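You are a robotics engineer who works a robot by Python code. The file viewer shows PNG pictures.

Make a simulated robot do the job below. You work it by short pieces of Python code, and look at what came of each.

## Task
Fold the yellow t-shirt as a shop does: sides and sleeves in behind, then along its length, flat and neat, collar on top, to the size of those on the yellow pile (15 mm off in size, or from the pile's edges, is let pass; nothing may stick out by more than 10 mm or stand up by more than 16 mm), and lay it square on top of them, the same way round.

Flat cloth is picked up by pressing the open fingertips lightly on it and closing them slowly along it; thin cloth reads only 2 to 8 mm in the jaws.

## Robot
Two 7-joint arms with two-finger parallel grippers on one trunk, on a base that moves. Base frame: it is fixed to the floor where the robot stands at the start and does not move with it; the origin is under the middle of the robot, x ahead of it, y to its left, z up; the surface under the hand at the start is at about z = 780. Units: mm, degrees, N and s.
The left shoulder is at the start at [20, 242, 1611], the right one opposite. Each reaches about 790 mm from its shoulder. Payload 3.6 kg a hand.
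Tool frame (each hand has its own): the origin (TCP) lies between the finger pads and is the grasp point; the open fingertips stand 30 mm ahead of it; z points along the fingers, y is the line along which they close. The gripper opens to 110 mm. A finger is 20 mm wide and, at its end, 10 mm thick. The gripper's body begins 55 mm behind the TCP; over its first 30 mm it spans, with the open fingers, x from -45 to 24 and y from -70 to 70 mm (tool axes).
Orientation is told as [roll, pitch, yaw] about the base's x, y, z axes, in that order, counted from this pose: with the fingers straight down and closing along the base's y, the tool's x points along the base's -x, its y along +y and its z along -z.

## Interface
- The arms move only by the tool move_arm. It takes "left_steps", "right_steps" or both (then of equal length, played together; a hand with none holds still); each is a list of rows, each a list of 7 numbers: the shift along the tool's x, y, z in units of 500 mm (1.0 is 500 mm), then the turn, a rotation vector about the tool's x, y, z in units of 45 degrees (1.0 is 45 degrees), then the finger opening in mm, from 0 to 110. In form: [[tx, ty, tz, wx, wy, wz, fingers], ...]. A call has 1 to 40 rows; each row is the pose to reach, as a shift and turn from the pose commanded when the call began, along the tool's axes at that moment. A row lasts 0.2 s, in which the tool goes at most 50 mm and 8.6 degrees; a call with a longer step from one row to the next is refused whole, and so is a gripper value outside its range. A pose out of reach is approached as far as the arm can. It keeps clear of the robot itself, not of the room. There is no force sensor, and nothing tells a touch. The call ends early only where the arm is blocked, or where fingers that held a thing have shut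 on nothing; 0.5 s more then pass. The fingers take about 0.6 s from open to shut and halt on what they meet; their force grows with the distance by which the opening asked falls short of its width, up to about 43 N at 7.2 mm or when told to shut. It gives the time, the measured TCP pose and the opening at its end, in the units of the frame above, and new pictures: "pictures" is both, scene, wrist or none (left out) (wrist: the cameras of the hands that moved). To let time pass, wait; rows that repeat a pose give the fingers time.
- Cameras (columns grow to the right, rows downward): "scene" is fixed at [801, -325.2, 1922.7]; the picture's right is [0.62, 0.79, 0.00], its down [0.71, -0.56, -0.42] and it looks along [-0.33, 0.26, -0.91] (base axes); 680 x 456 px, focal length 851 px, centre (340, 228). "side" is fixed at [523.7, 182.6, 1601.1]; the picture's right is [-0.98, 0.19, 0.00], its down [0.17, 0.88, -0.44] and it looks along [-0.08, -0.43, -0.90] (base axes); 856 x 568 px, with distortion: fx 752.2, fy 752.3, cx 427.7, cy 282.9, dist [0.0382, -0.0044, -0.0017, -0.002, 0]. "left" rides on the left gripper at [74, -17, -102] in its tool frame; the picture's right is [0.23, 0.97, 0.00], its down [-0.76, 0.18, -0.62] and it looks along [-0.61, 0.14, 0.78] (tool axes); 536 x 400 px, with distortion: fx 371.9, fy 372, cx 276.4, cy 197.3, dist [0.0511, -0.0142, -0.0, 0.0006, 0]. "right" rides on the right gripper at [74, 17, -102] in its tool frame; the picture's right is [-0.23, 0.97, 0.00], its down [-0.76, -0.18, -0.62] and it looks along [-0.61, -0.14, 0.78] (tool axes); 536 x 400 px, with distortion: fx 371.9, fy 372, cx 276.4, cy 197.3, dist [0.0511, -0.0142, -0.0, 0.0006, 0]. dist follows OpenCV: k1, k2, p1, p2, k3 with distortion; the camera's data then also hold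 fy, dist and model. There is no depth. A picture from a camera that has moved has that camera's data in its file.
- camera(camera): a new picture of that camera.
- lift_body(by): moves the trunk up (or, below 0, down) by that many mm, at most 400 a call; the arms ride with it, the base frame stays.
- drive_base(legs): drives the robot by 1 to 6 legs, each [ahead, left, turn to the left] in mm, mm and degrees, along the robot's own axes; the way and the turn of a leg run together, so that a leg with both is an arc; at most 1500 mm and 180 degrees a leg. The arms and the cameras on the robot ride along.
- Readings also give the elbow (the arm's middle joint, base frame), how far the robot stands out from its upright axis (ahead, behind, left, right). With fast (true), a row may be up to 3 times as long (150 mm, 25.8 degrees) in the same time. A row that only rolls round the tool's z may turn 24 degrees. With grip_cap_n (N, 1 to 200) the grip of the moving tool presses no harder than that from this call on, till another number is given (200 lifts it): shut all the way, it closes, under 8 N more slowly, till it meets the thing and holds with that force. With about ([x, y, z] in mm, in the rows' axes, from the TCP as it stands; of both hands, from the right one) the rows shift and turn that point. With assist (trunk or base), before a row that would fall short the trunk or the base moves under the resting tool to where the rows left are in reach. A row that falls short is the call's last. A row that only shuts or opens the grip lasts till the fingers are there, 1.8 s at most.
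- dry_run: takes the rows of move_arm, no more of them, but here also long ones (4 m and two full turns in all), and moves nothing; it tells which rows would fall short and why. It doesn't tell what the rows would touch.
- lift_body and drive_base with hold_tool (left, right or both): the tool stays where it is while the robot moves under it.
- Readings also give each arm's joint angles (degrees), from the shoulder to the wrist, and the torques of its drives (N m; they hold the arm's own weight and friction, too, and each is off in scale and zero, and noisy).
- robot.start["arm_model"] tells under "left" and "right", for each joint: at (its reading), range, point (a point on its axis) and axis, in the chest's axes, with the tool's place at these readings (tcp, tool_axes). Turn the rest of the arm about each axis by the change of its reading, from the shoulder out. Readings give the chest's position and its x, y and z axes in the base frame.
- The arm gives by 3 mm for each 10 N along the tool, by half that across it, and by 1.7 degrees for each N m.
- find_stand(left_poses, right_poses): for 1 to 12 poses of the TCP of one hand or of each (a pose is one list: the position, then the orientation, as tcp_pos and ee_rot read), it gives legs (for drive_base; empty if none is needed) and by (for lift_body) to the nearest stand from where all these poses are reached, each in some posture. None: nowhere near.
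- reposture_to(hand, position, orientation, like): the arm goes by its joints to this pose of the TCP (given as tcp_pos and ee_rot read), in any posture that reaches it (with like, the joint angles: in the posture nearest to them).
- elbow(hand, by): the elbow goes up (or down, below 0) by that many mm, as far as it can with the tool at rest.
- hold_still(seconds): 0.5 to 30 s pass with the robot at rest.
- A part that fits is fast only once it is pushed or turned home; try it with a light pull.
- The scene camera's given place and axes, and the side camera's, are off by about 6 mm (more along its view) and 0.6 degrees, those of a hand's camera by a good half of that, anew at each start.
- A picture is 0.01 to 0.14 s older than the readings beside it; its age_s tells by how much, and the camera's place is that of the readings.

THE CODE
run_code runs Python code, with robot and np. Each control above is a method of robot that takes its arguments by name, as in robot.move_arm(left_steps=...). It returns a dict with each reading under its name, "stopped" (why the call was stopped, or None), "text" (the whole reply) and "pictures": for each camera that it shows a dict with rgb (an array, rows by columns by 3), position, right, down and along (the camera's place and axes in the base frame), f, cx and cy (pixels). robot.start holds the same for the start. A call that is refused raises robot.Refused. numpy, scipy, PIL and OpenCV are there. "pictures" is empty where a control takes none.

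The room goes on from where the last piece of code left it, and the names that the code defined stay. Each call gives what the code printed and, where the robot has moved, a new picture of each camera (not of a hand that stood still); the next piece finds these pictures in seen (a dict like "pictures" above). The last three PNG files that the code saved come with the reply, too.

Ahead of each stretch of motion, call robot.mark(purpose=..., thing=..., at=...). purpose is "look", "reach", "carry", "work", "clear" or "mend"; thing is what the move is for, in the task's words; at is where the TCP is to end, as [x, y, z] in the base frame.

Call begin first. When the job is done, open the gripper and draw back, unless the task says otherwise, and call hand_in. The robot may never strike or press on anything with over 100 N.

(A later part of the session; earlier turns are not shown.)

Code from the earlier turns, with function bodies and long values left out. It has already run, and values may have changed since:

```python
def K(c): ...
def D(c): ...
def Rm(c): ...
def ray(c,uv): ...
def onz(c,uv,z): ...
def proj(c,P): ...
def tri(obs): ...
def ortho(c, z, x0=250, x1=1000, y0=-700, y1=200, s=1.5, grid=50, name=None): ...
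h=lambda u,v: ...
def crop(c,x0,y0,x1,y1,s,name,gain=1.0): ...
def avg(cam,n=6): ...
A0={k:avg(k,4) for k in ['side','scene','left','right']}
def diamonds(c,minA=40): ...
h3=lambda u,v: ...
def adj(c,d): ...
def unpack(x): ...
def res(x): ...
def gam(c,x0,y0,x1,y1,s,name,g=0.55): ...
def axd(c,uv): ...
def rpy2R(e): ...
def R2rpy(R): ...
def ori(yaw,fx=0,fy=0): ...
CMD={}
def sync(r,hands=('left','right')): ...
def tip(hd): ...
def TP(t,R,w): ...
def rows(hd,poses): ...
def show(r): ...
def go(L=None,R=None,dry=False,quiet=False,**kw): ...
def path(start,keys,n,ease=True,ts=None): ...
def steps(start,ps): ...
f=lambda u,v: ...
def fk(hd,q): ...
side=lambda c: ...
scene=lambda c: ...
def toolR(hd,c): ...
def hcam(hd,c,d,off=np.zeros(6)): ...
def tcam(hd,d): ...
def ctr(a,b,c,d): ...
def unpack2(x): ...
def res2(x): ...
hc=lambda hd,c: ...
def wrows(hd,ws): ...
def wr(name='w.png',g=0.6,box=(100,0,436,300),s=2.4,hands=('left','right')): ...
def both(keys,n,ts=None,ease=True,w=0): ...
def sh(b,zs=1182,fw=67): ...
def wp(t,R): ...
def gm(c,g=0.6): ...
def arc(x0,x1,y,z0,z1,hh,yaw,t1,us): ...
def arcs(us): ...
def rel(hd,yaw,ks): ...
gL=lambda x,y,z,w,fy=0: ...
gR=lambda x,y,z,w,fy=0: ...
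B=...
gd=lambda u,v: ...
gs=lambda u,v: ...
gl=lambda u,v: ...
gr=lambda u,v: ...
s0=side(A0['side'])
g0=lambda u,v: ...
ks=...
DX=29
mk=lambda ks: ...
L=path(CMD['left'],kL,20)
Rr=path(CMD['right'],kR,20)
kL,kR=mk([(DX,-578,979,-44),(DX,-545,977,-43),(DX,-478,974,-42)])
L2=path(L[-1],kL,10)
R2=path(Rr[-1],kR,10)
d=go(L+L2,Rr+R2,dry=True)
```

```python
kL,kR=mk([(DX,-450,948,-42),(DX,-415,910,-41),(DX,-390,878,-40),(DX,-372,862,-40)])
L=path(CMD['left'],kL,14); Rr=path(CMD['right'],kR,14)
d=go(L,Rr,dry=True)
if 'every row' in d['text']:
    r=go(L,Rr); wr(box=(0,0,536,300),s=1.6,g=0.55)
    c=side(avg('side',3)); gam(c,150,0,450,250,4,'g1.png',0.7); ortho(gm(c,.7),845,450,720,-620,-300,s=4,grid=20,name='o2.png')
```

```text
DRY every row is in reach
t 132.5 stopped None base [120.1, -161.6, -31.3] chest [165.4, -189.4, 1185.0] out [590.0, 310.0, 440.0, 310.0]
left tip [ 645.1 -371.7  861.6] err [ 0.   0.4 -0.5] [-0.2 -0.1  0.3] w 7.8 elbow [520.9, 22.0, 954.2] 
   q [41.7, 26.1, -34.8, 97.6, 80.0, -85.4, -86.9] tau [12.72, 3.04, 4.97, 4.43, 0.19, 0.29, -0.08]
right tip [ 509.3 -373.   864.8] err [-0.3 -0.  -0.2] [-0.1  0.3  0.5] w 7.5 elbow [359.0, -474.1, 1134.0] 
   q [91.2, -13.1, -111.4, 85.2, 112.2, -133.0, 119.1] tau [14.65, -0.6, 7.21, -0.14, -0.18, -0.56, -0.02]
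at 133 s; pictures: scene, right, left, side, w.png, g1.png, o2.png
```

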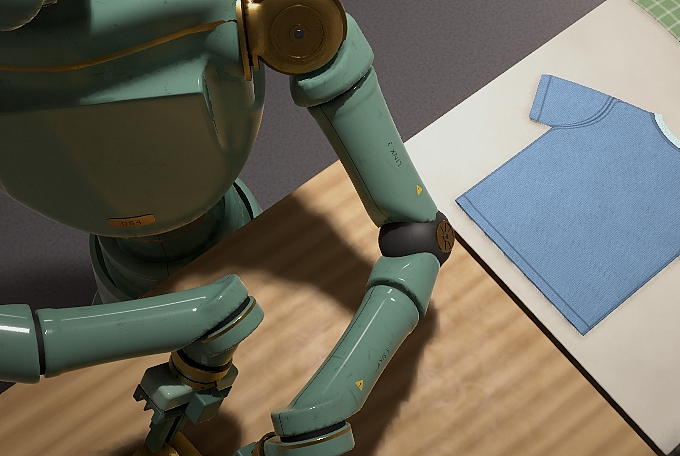

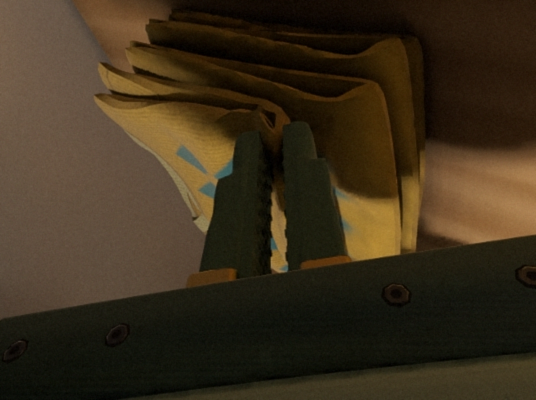

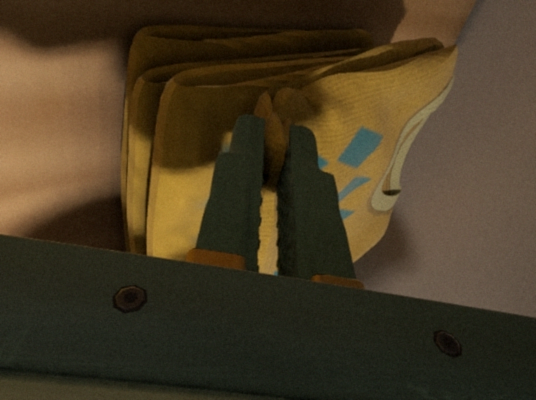

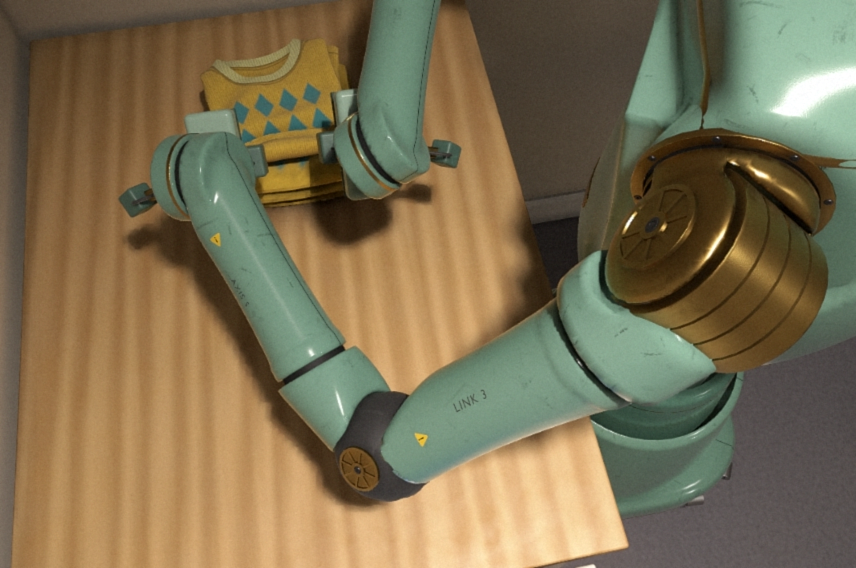

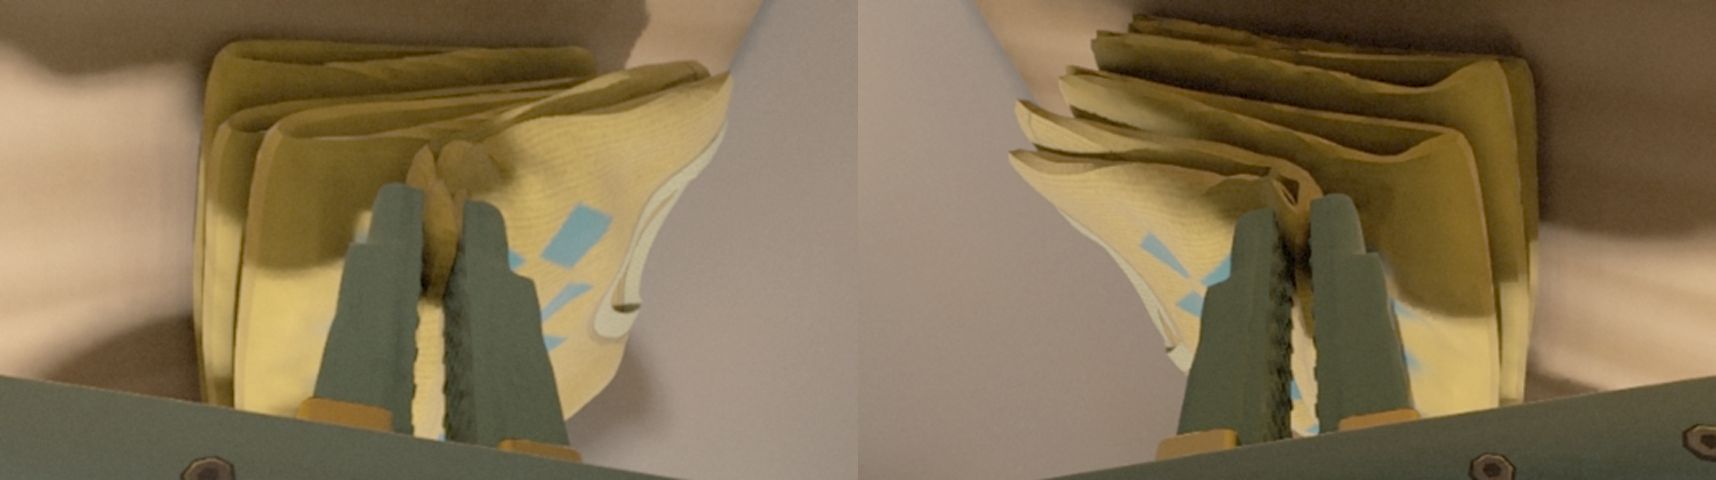

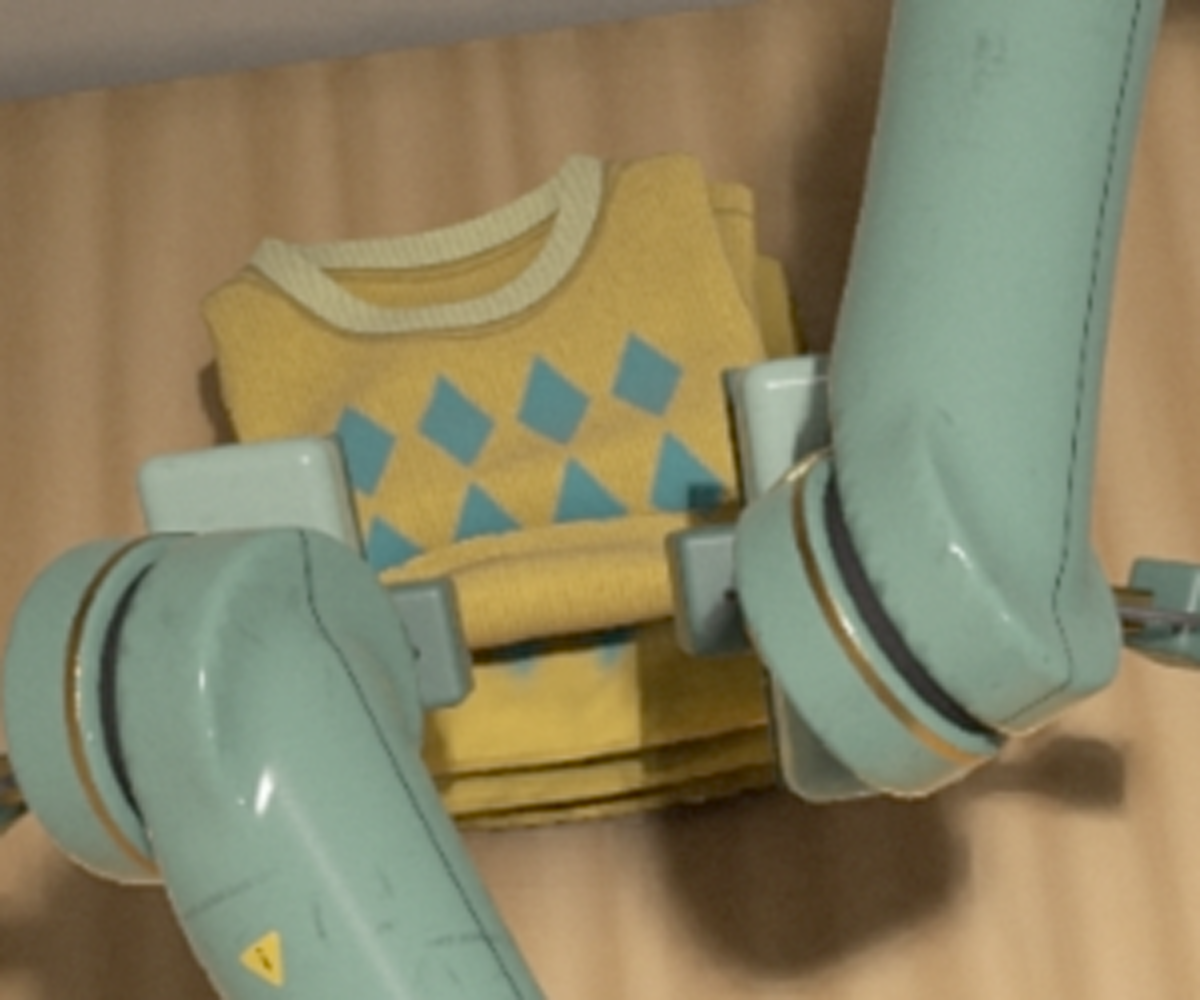

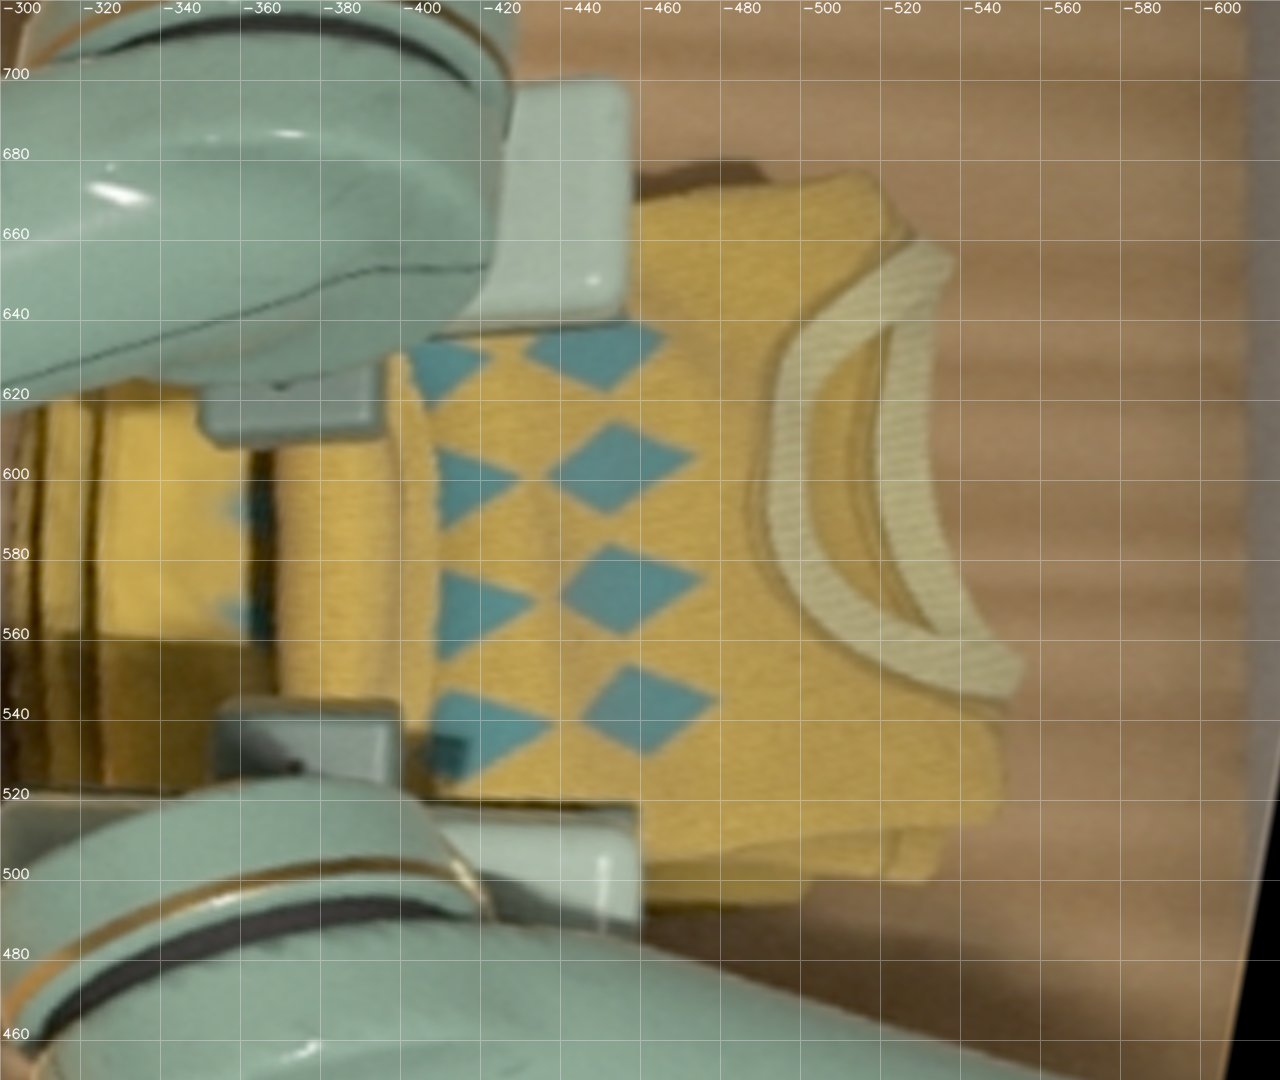

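```python
B={'left':hc('left',avg('left',6)),'right':hc('right',avg('right',6)),'side':side(avg('side',6))}
gam(B['side'],190,25,370,175,7,'g1.png',0.7); gam(B['left'],230,10,480,280,5,'g2.png',0.55); gam(B['right'],70,0,320,270,5,'g3.png',0.55)
```

```text
at 133 s; pictures: g1.png, g2.png, g3.png
```

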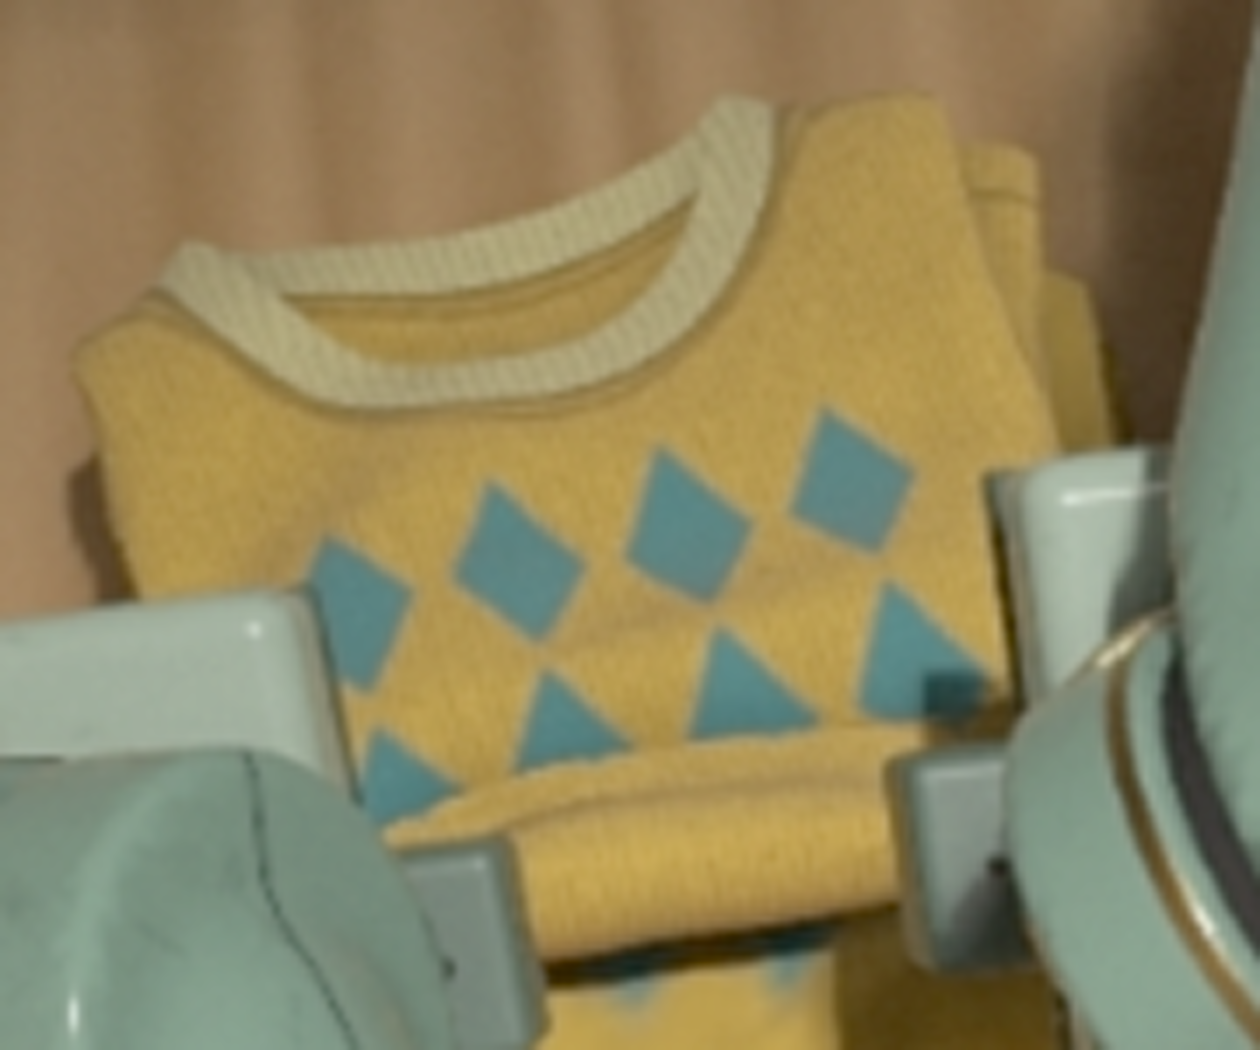

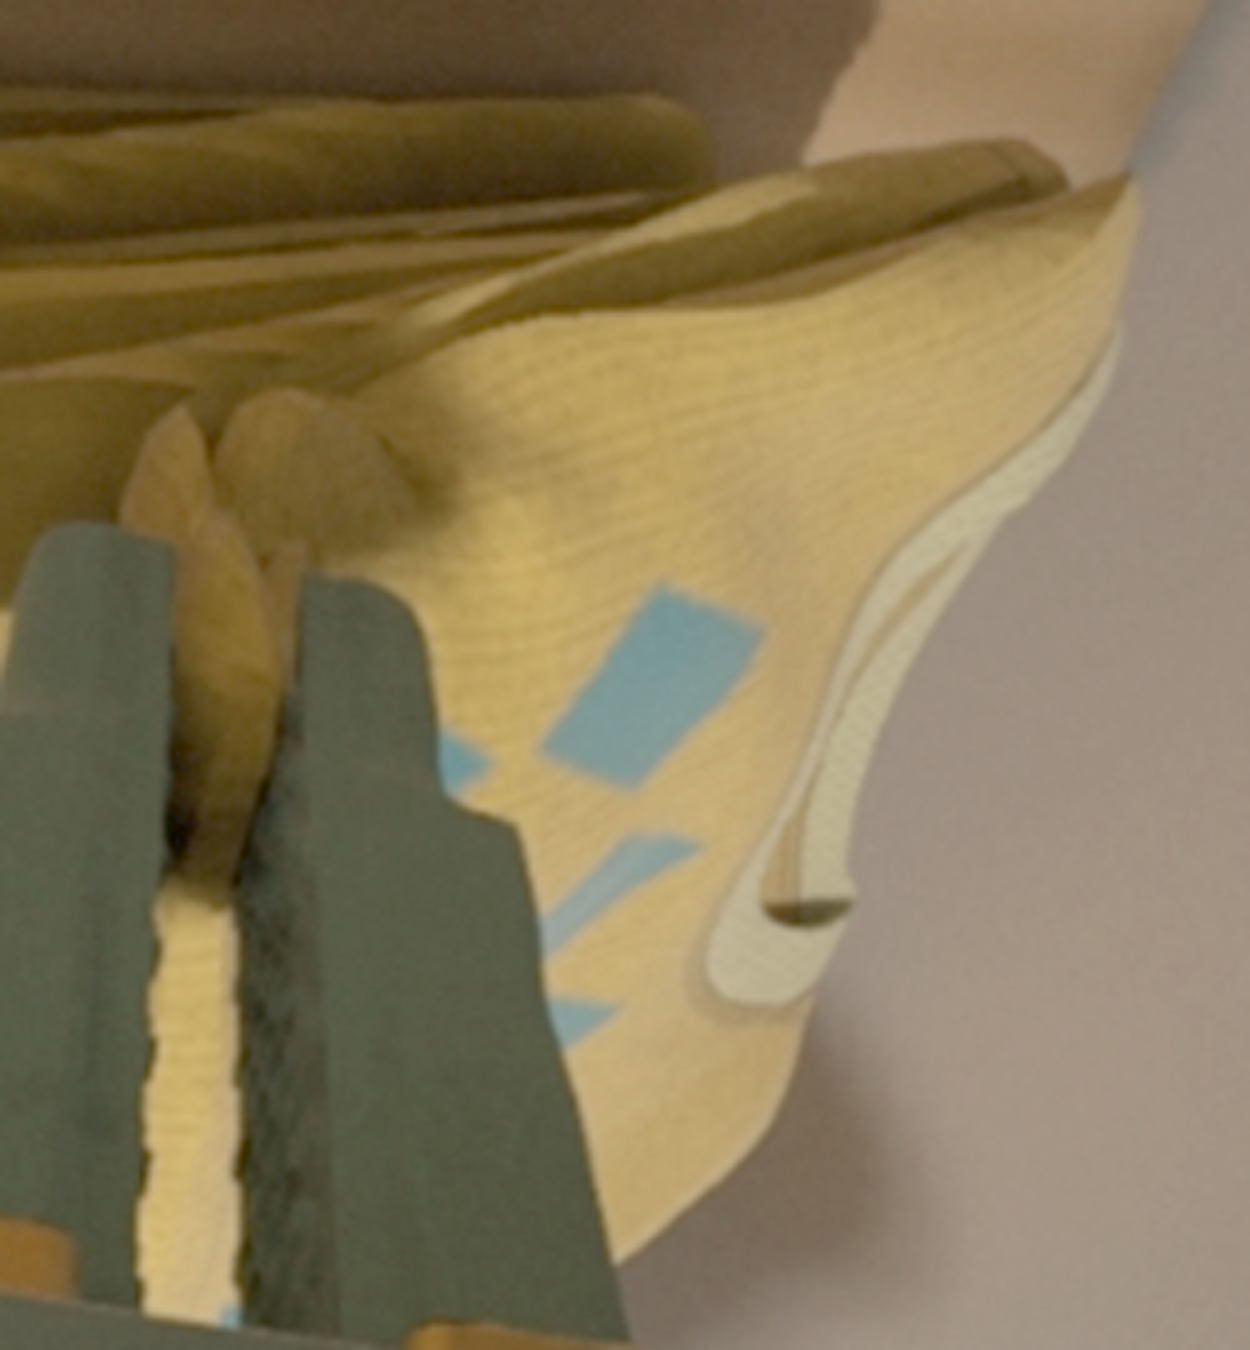

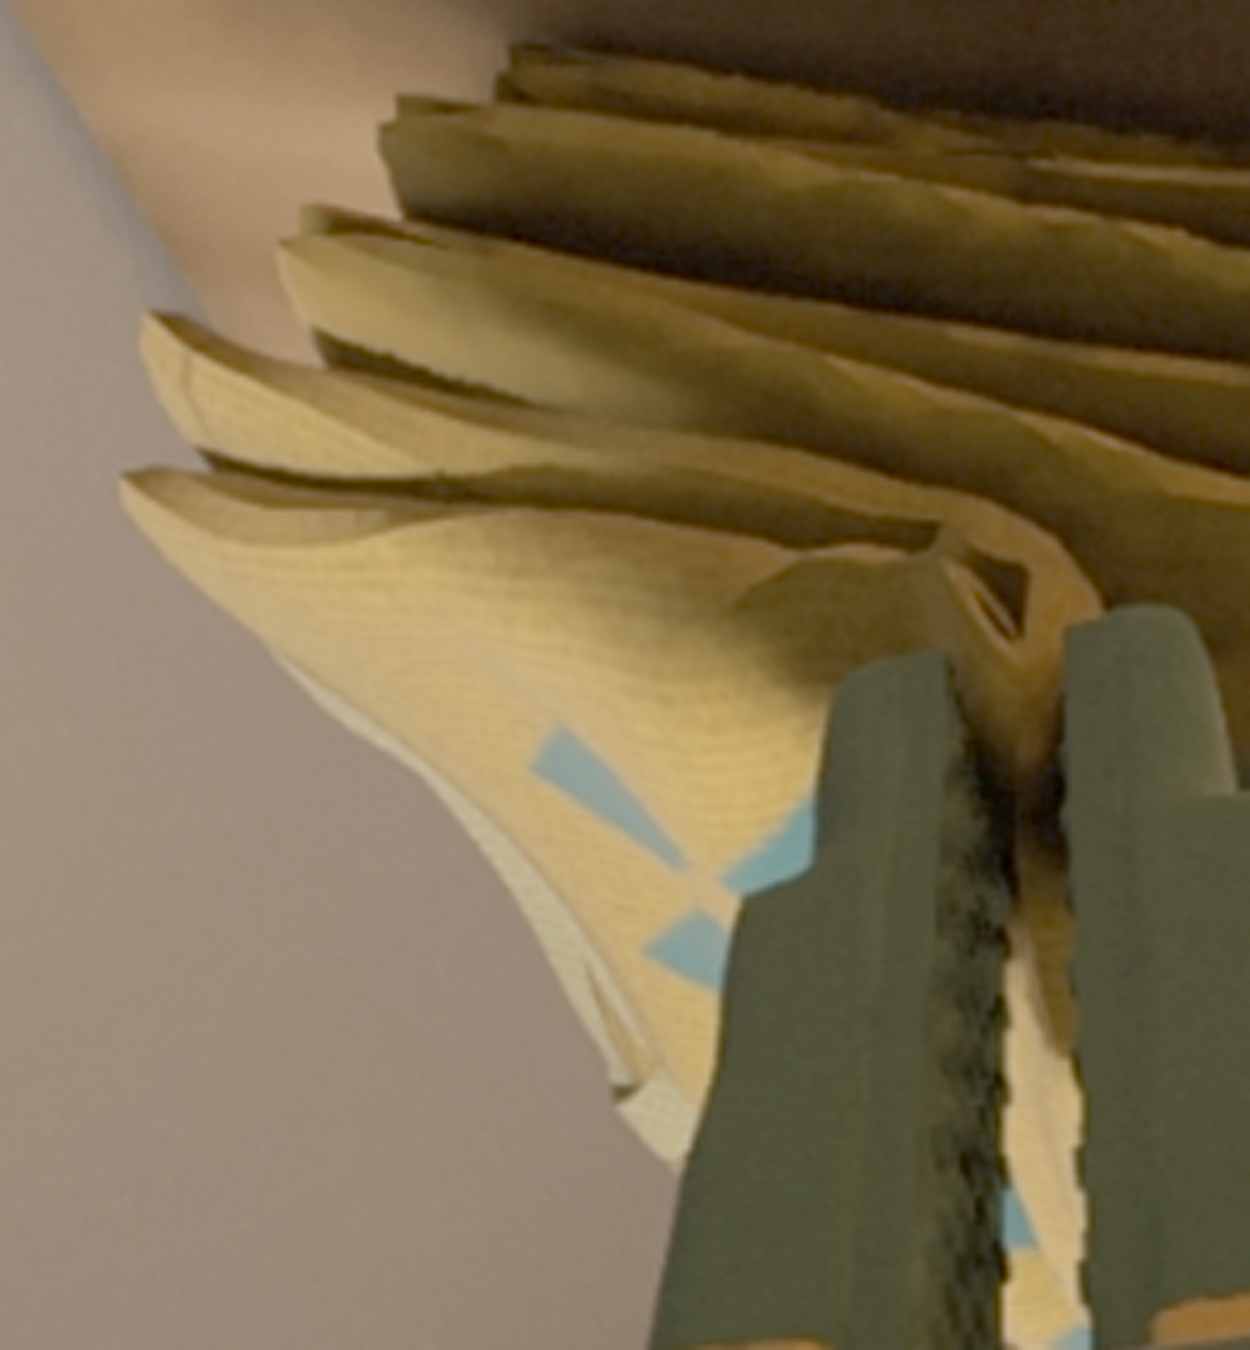

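```python
gd=lambda u,v:(190+u/7-.43,25+v/7-.43); gl=lambda u,v:(230+u/5-.4,10+v/5-.4); gr=lambda u,v:(70+u/5-.4,v/5-.4)
def T(n,*o):
    p,e=tri(list(o)); print(n,p.round(0),e); return p
sd_,l_,r_=B['side'],B['left'],B['right']
T('near shoulder',(sd_,gd(935,97)),(r_,gr(122,476)))
T('near shoulder L',(sd_,gd(935,97)),(l_,gl(775,1125)))
T('near hem',(sd_,gd(1032,150)),(r_,gr(146,313)))
T('near hem seam',(sd_,gd(1037,195)),(r_,gr(190,340)))
T('far shoulder',(sd_,gd(72,358)),(l_,gl(1133,175)))
T('near collar',(sd_,gd(727,95)),(l_,gl(856,895)))
T('far collar',(sd_,gd(188,242)),(r_,gr(612,1085)))
T('d13 top',(sd_,gd(328,536)),(l_,gl(768,628)))
T('d13 in',(sd_,gd(413,595)),(l_,gl(635,792)))
T('d12 top',(sd_,gd(490,480)),(l_,gl(706,846)))
T('d11 top',(sd_,gd(660,443)),(l_,gl(622,1008)),(r_,gr(640,950)))
T('d10 top',(sd_,gd(825,404)),(r_,gr(528,765)))
T('d10 bot',(sd_,gd(878,553)),(r_,gr(690,868)))
T('d00 top',(sd_,gd(888,578)),(r_,gr(720,880)))
T('d03 top',(sd_,gd(380,725)),(l_,gl(493,765)))
T('pile near sh',(s0,g0(895,122)),(r_,gr(280,243)))
for z in (830,836,842): print('far hem',onz(l_,gl(1068,185),z).round(0),onz(l_,gl(1020,140),z).round(0))
```

```text
near shoulder [ 514. -532.  863.] [1.2, 1.2]
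near shoulder L [ 517. -537.  861.] [2.8, 2.8]
near hem [ 499. -529.  850.] [1.0, 1.0]
near hem seam [ 500. -516.  852.] [0.8, 0.8]
far shoulder [ 676. -509.  853.] [0.5, 0.5]
near collar [ 554. -554.  849.] [1.2, 1.2]
far collar [ 652. -533.  853.] [1.8, 1.8]
d13 top [ 634. -453.  863.] [1.3, 1.3]
d13 in [ 620. -434.  866.] [1.0, 1.0]
d12 top [ 604. -458.  865.] [1.2, 1.2]
d11 top [ 574. -463.  863.] [1.9, 1.0, 2.2]
d10 top [ 543. -466.  863.] [1.6, 1.6]
d10 bot [ 538. -425.  871.] [1.4, 1.4]
d00 top [ 537. -419.  871.] [1.5, 1.5]
d03 top [ 628. -410.  864.] [1.2, 1.2]
pile near sh [ 494. -507.  839.] [1.7, 1.7]
far hem [ 666. -546.  830.] [ 672. -527.  830.]
far hem [ 668. -532.  836.] [ 674. -514.  836.]
far hem [ 671. -519.  842.] [ 676. -502.  842.]
at 133 s; pictures: none, as the robot has not moved
```

```python
L=path(CMD['left'],[gL(645,-359,853,0,-40)],5); Rr=path(CMD['right'],[gR(509.5,-354,857,0,-40)],5)
d=go(L,Rr,dry=True)
if 'every row' in d['text']:
    r=go(L,Rr)
    B={'left':hc('left',avg('left',4)),'right':hc('right',avg('right',4)),'side':side(avg('side',4))}
    ortho(gm(B['side'],.7),850,450,720,-620,-300,s=4,grid=20,name='o2.png'); gam(B['left'],150,10,480,280,4,'g2.png',0.55); gam(B['right'],70,0,400,270,4,'g3.png',0.55)
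```

```text
DRY every row is in reach
t 134.5 stopped None base [120.1, -161.6, -31.3] chest [165.0, -189.3, 1185.1] out [580.0, 310.0, 450.0, 310.0]
left tip [ 644.9 -359.8  854.8] err [-0.3 -0.5  1.5] [-0.7 -0.2  0.3] w 8.0 elbow [516.0, 35.1, 952.1] 
   q [39.5, 27.8, -33.9, 98.7, 80.1, -83.8, -88.7] tau [9.71, 3.78, 3.94, 3.2, -0.18, -0.3, -0.05]
right tip [ 509.8 -354.5  857.6] err [ 0.2 -0.4  0.6] [-0.2  0.3  0.5] w 7.5 elbow [361.9, -456.0, 1128.1] 
   q [90.0, -16.5, -112.2, 81.8, 112.3, -132.7, 119.3] tau [14.29, -2.45, 6.76, 0.03, -0.06, -0.6, 0.02]
at 135 s; pictures: scene, right, left, side, o2.png, g2.png, g3.png
```

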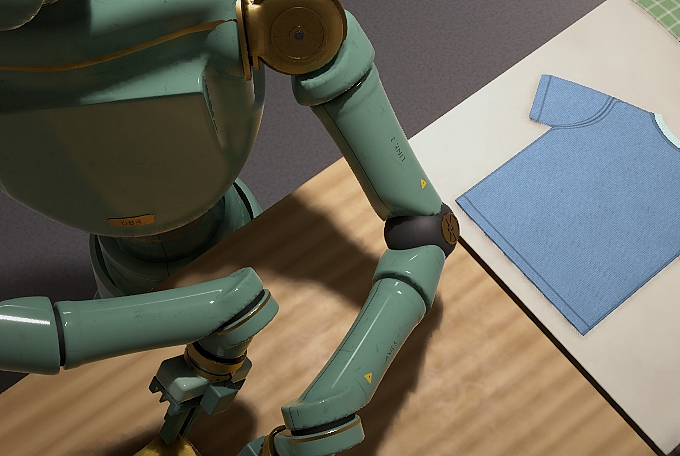

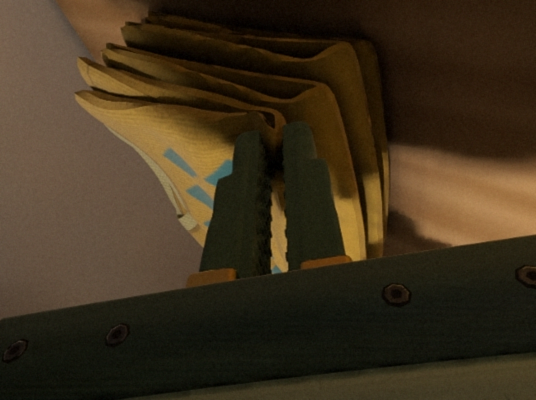

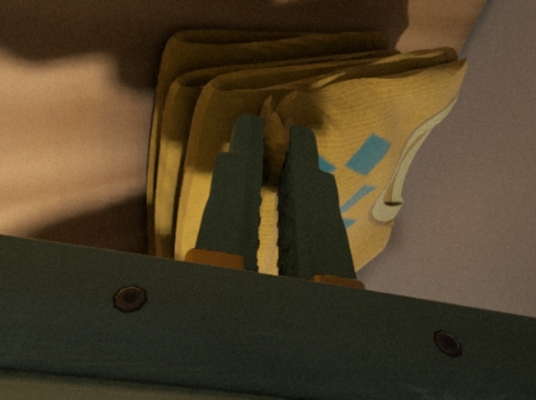

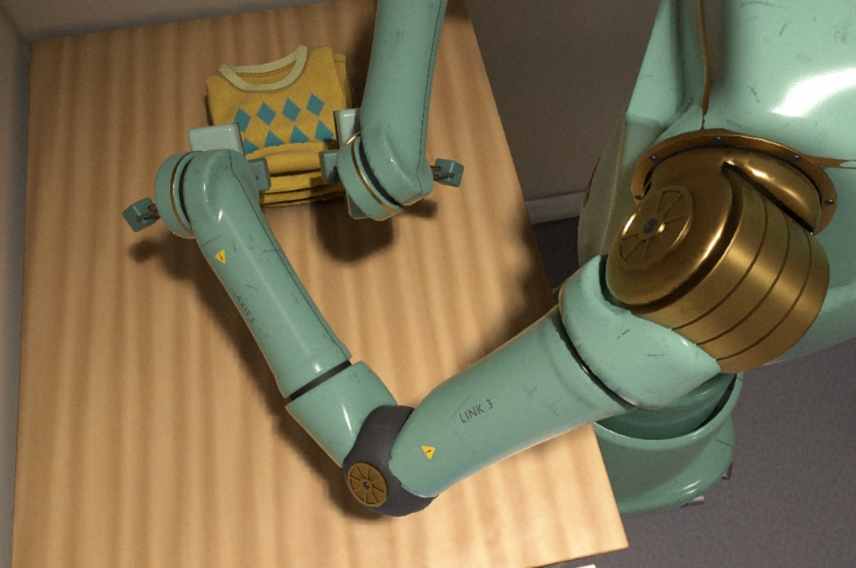

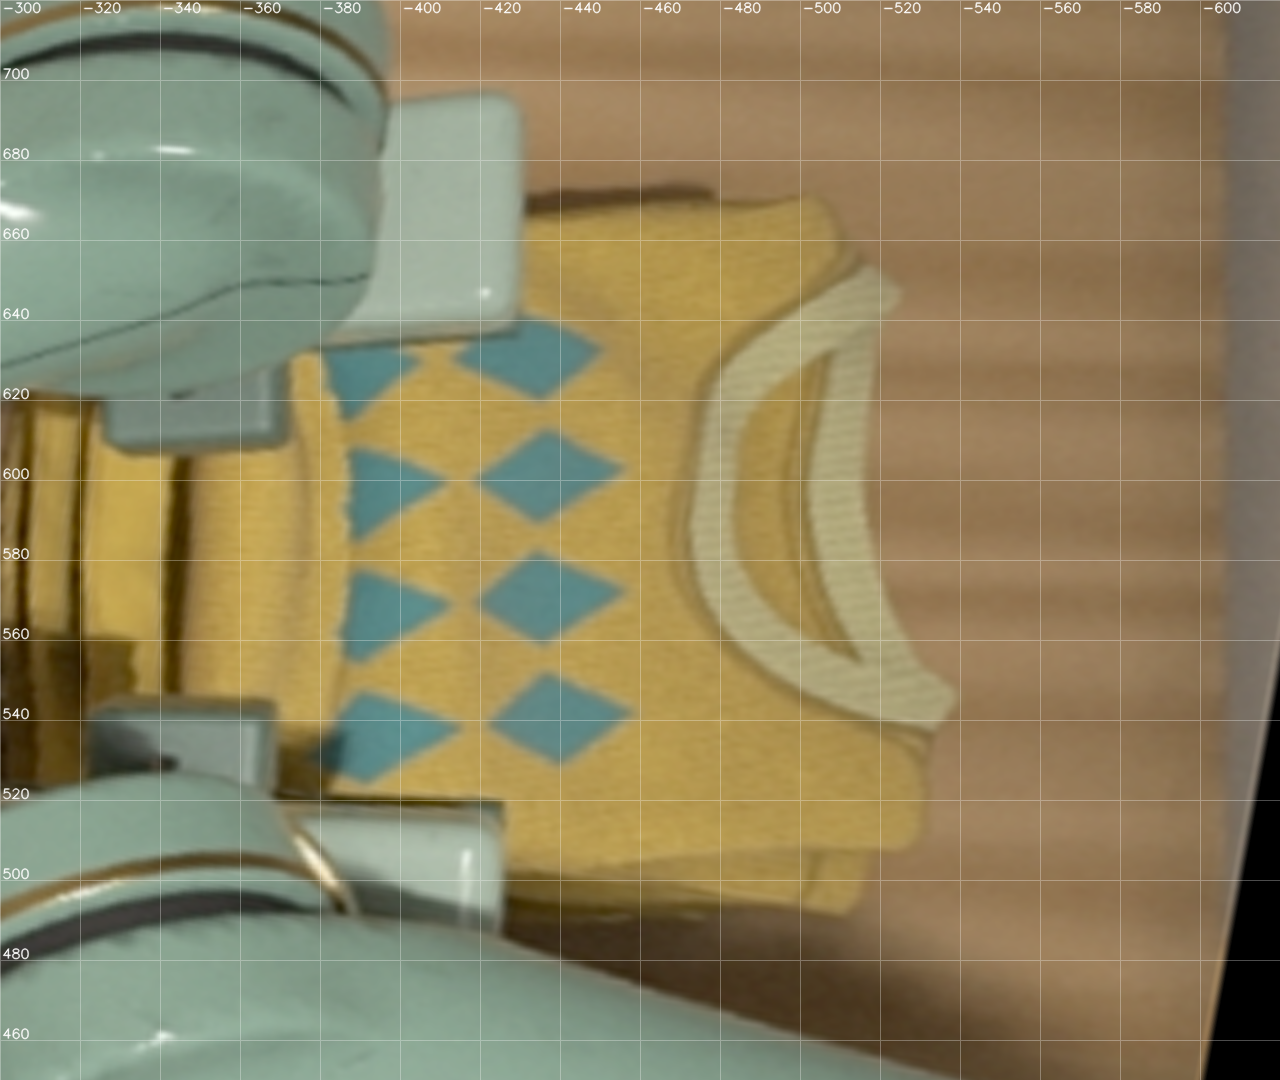

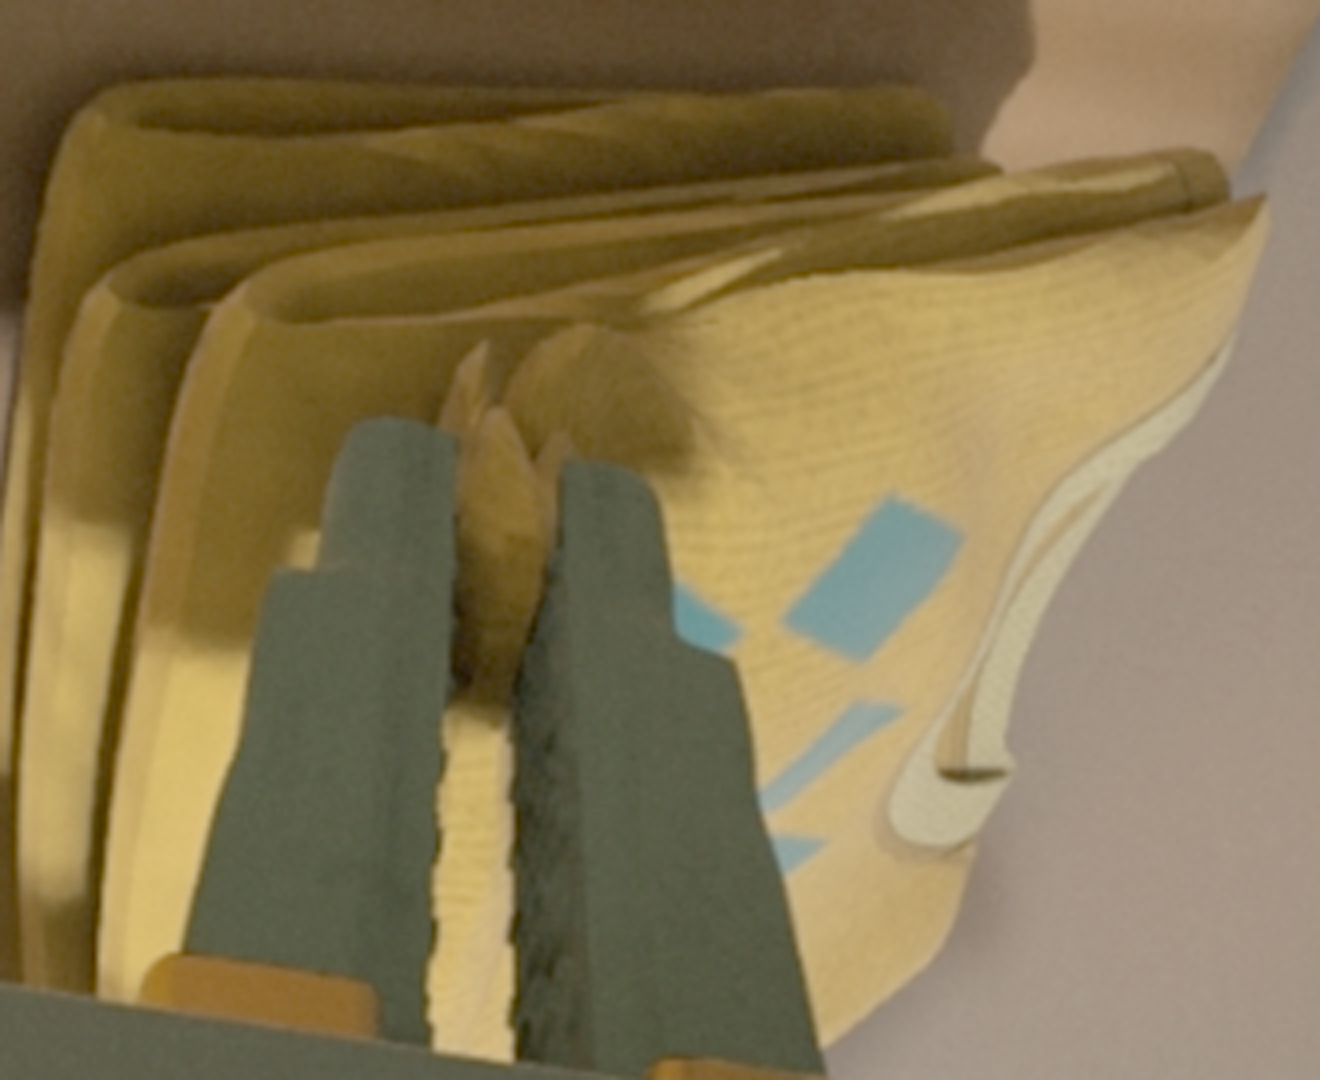

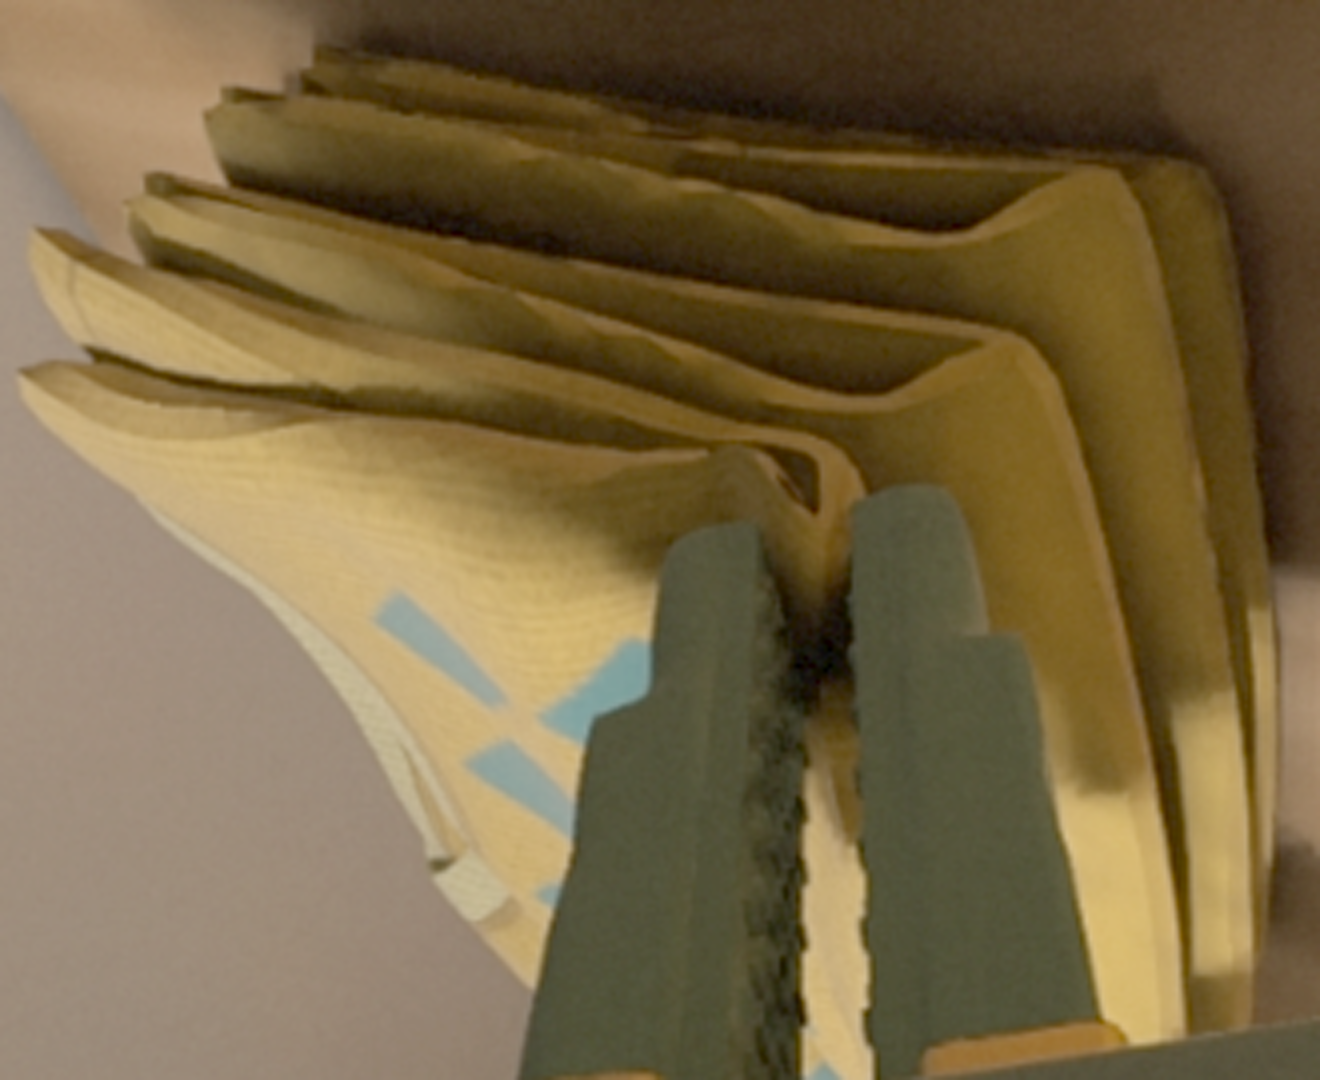

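```python
robot.mark(purpose='clear',thing='yellow t-shirt, on the pile',at=[645,-305,925])
tl,tr_=tip('left'),tip('right')
ks=[((0,0,4),-40,14),((0,1,8),-40,22),((0,8,14),-40,24),((0,18,23),-39,24),((0,28,36),-36,24),((0,32,52),-32,24)]
L=[gL(*(tl+d),w,f) for d,f,w in ks]; Rr=[gR(*(tr_+d),w,f) for d,f,w in ks]
d=go(L,Rr,dry=True)
if 'every row' in d['text']:
    r=go(L,Rr)
    B={'left':hc('left',avg('left',4)),'right':hc('right',avg('right',4)),'side':side(avg('side',4))}
    ortho(gm(B['side'],.7),855,450,720,-620,-300,s=4,grid=20,name='o2.png'); gam(B['left'],200,0,536,270,4,'g2.png',0.55); gam(B['right'],20,0,350,270,4,'g3.png',0.55)
```

```text
DRY every row is in reach
t 137.1 stopped None base [120.1, -161.6, -31.3] chest [165.4, -188.9, 1185.6] out [580.0, 310.0, 480.0, 310.0]
left tip [ 645.4 -326.3  904.7] err [ 0.2  0.7 -0.3] [ 0.  -0.2  0.3] w 25.0 elbow [550.2, 44.0, 989.9] 
   q [48.2, 33.3, -37.2, 105.0, 90.9, -100.1, -73.0] tau [12.59, 2.95, 5.37, 3.35, 0.13, 0.41, -0.07]
right tip [ 509.7 -322.1  909. ] err [ 0.2 -0.   0. ] [-0.1  0.4  0.6] w 24.5 elbow [364.1, -462.9, 1160.9] 
   q [95.5, -15.3, -103.8, 86.7, 119.0, -132.5, 119.4] tau [13.77, -1.0, 7.26, -0.36, -0.08, -0.51, 0.05]
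at 137 s; pictures: scene, right, left, side, o2.png, g2.png, g3.png
```

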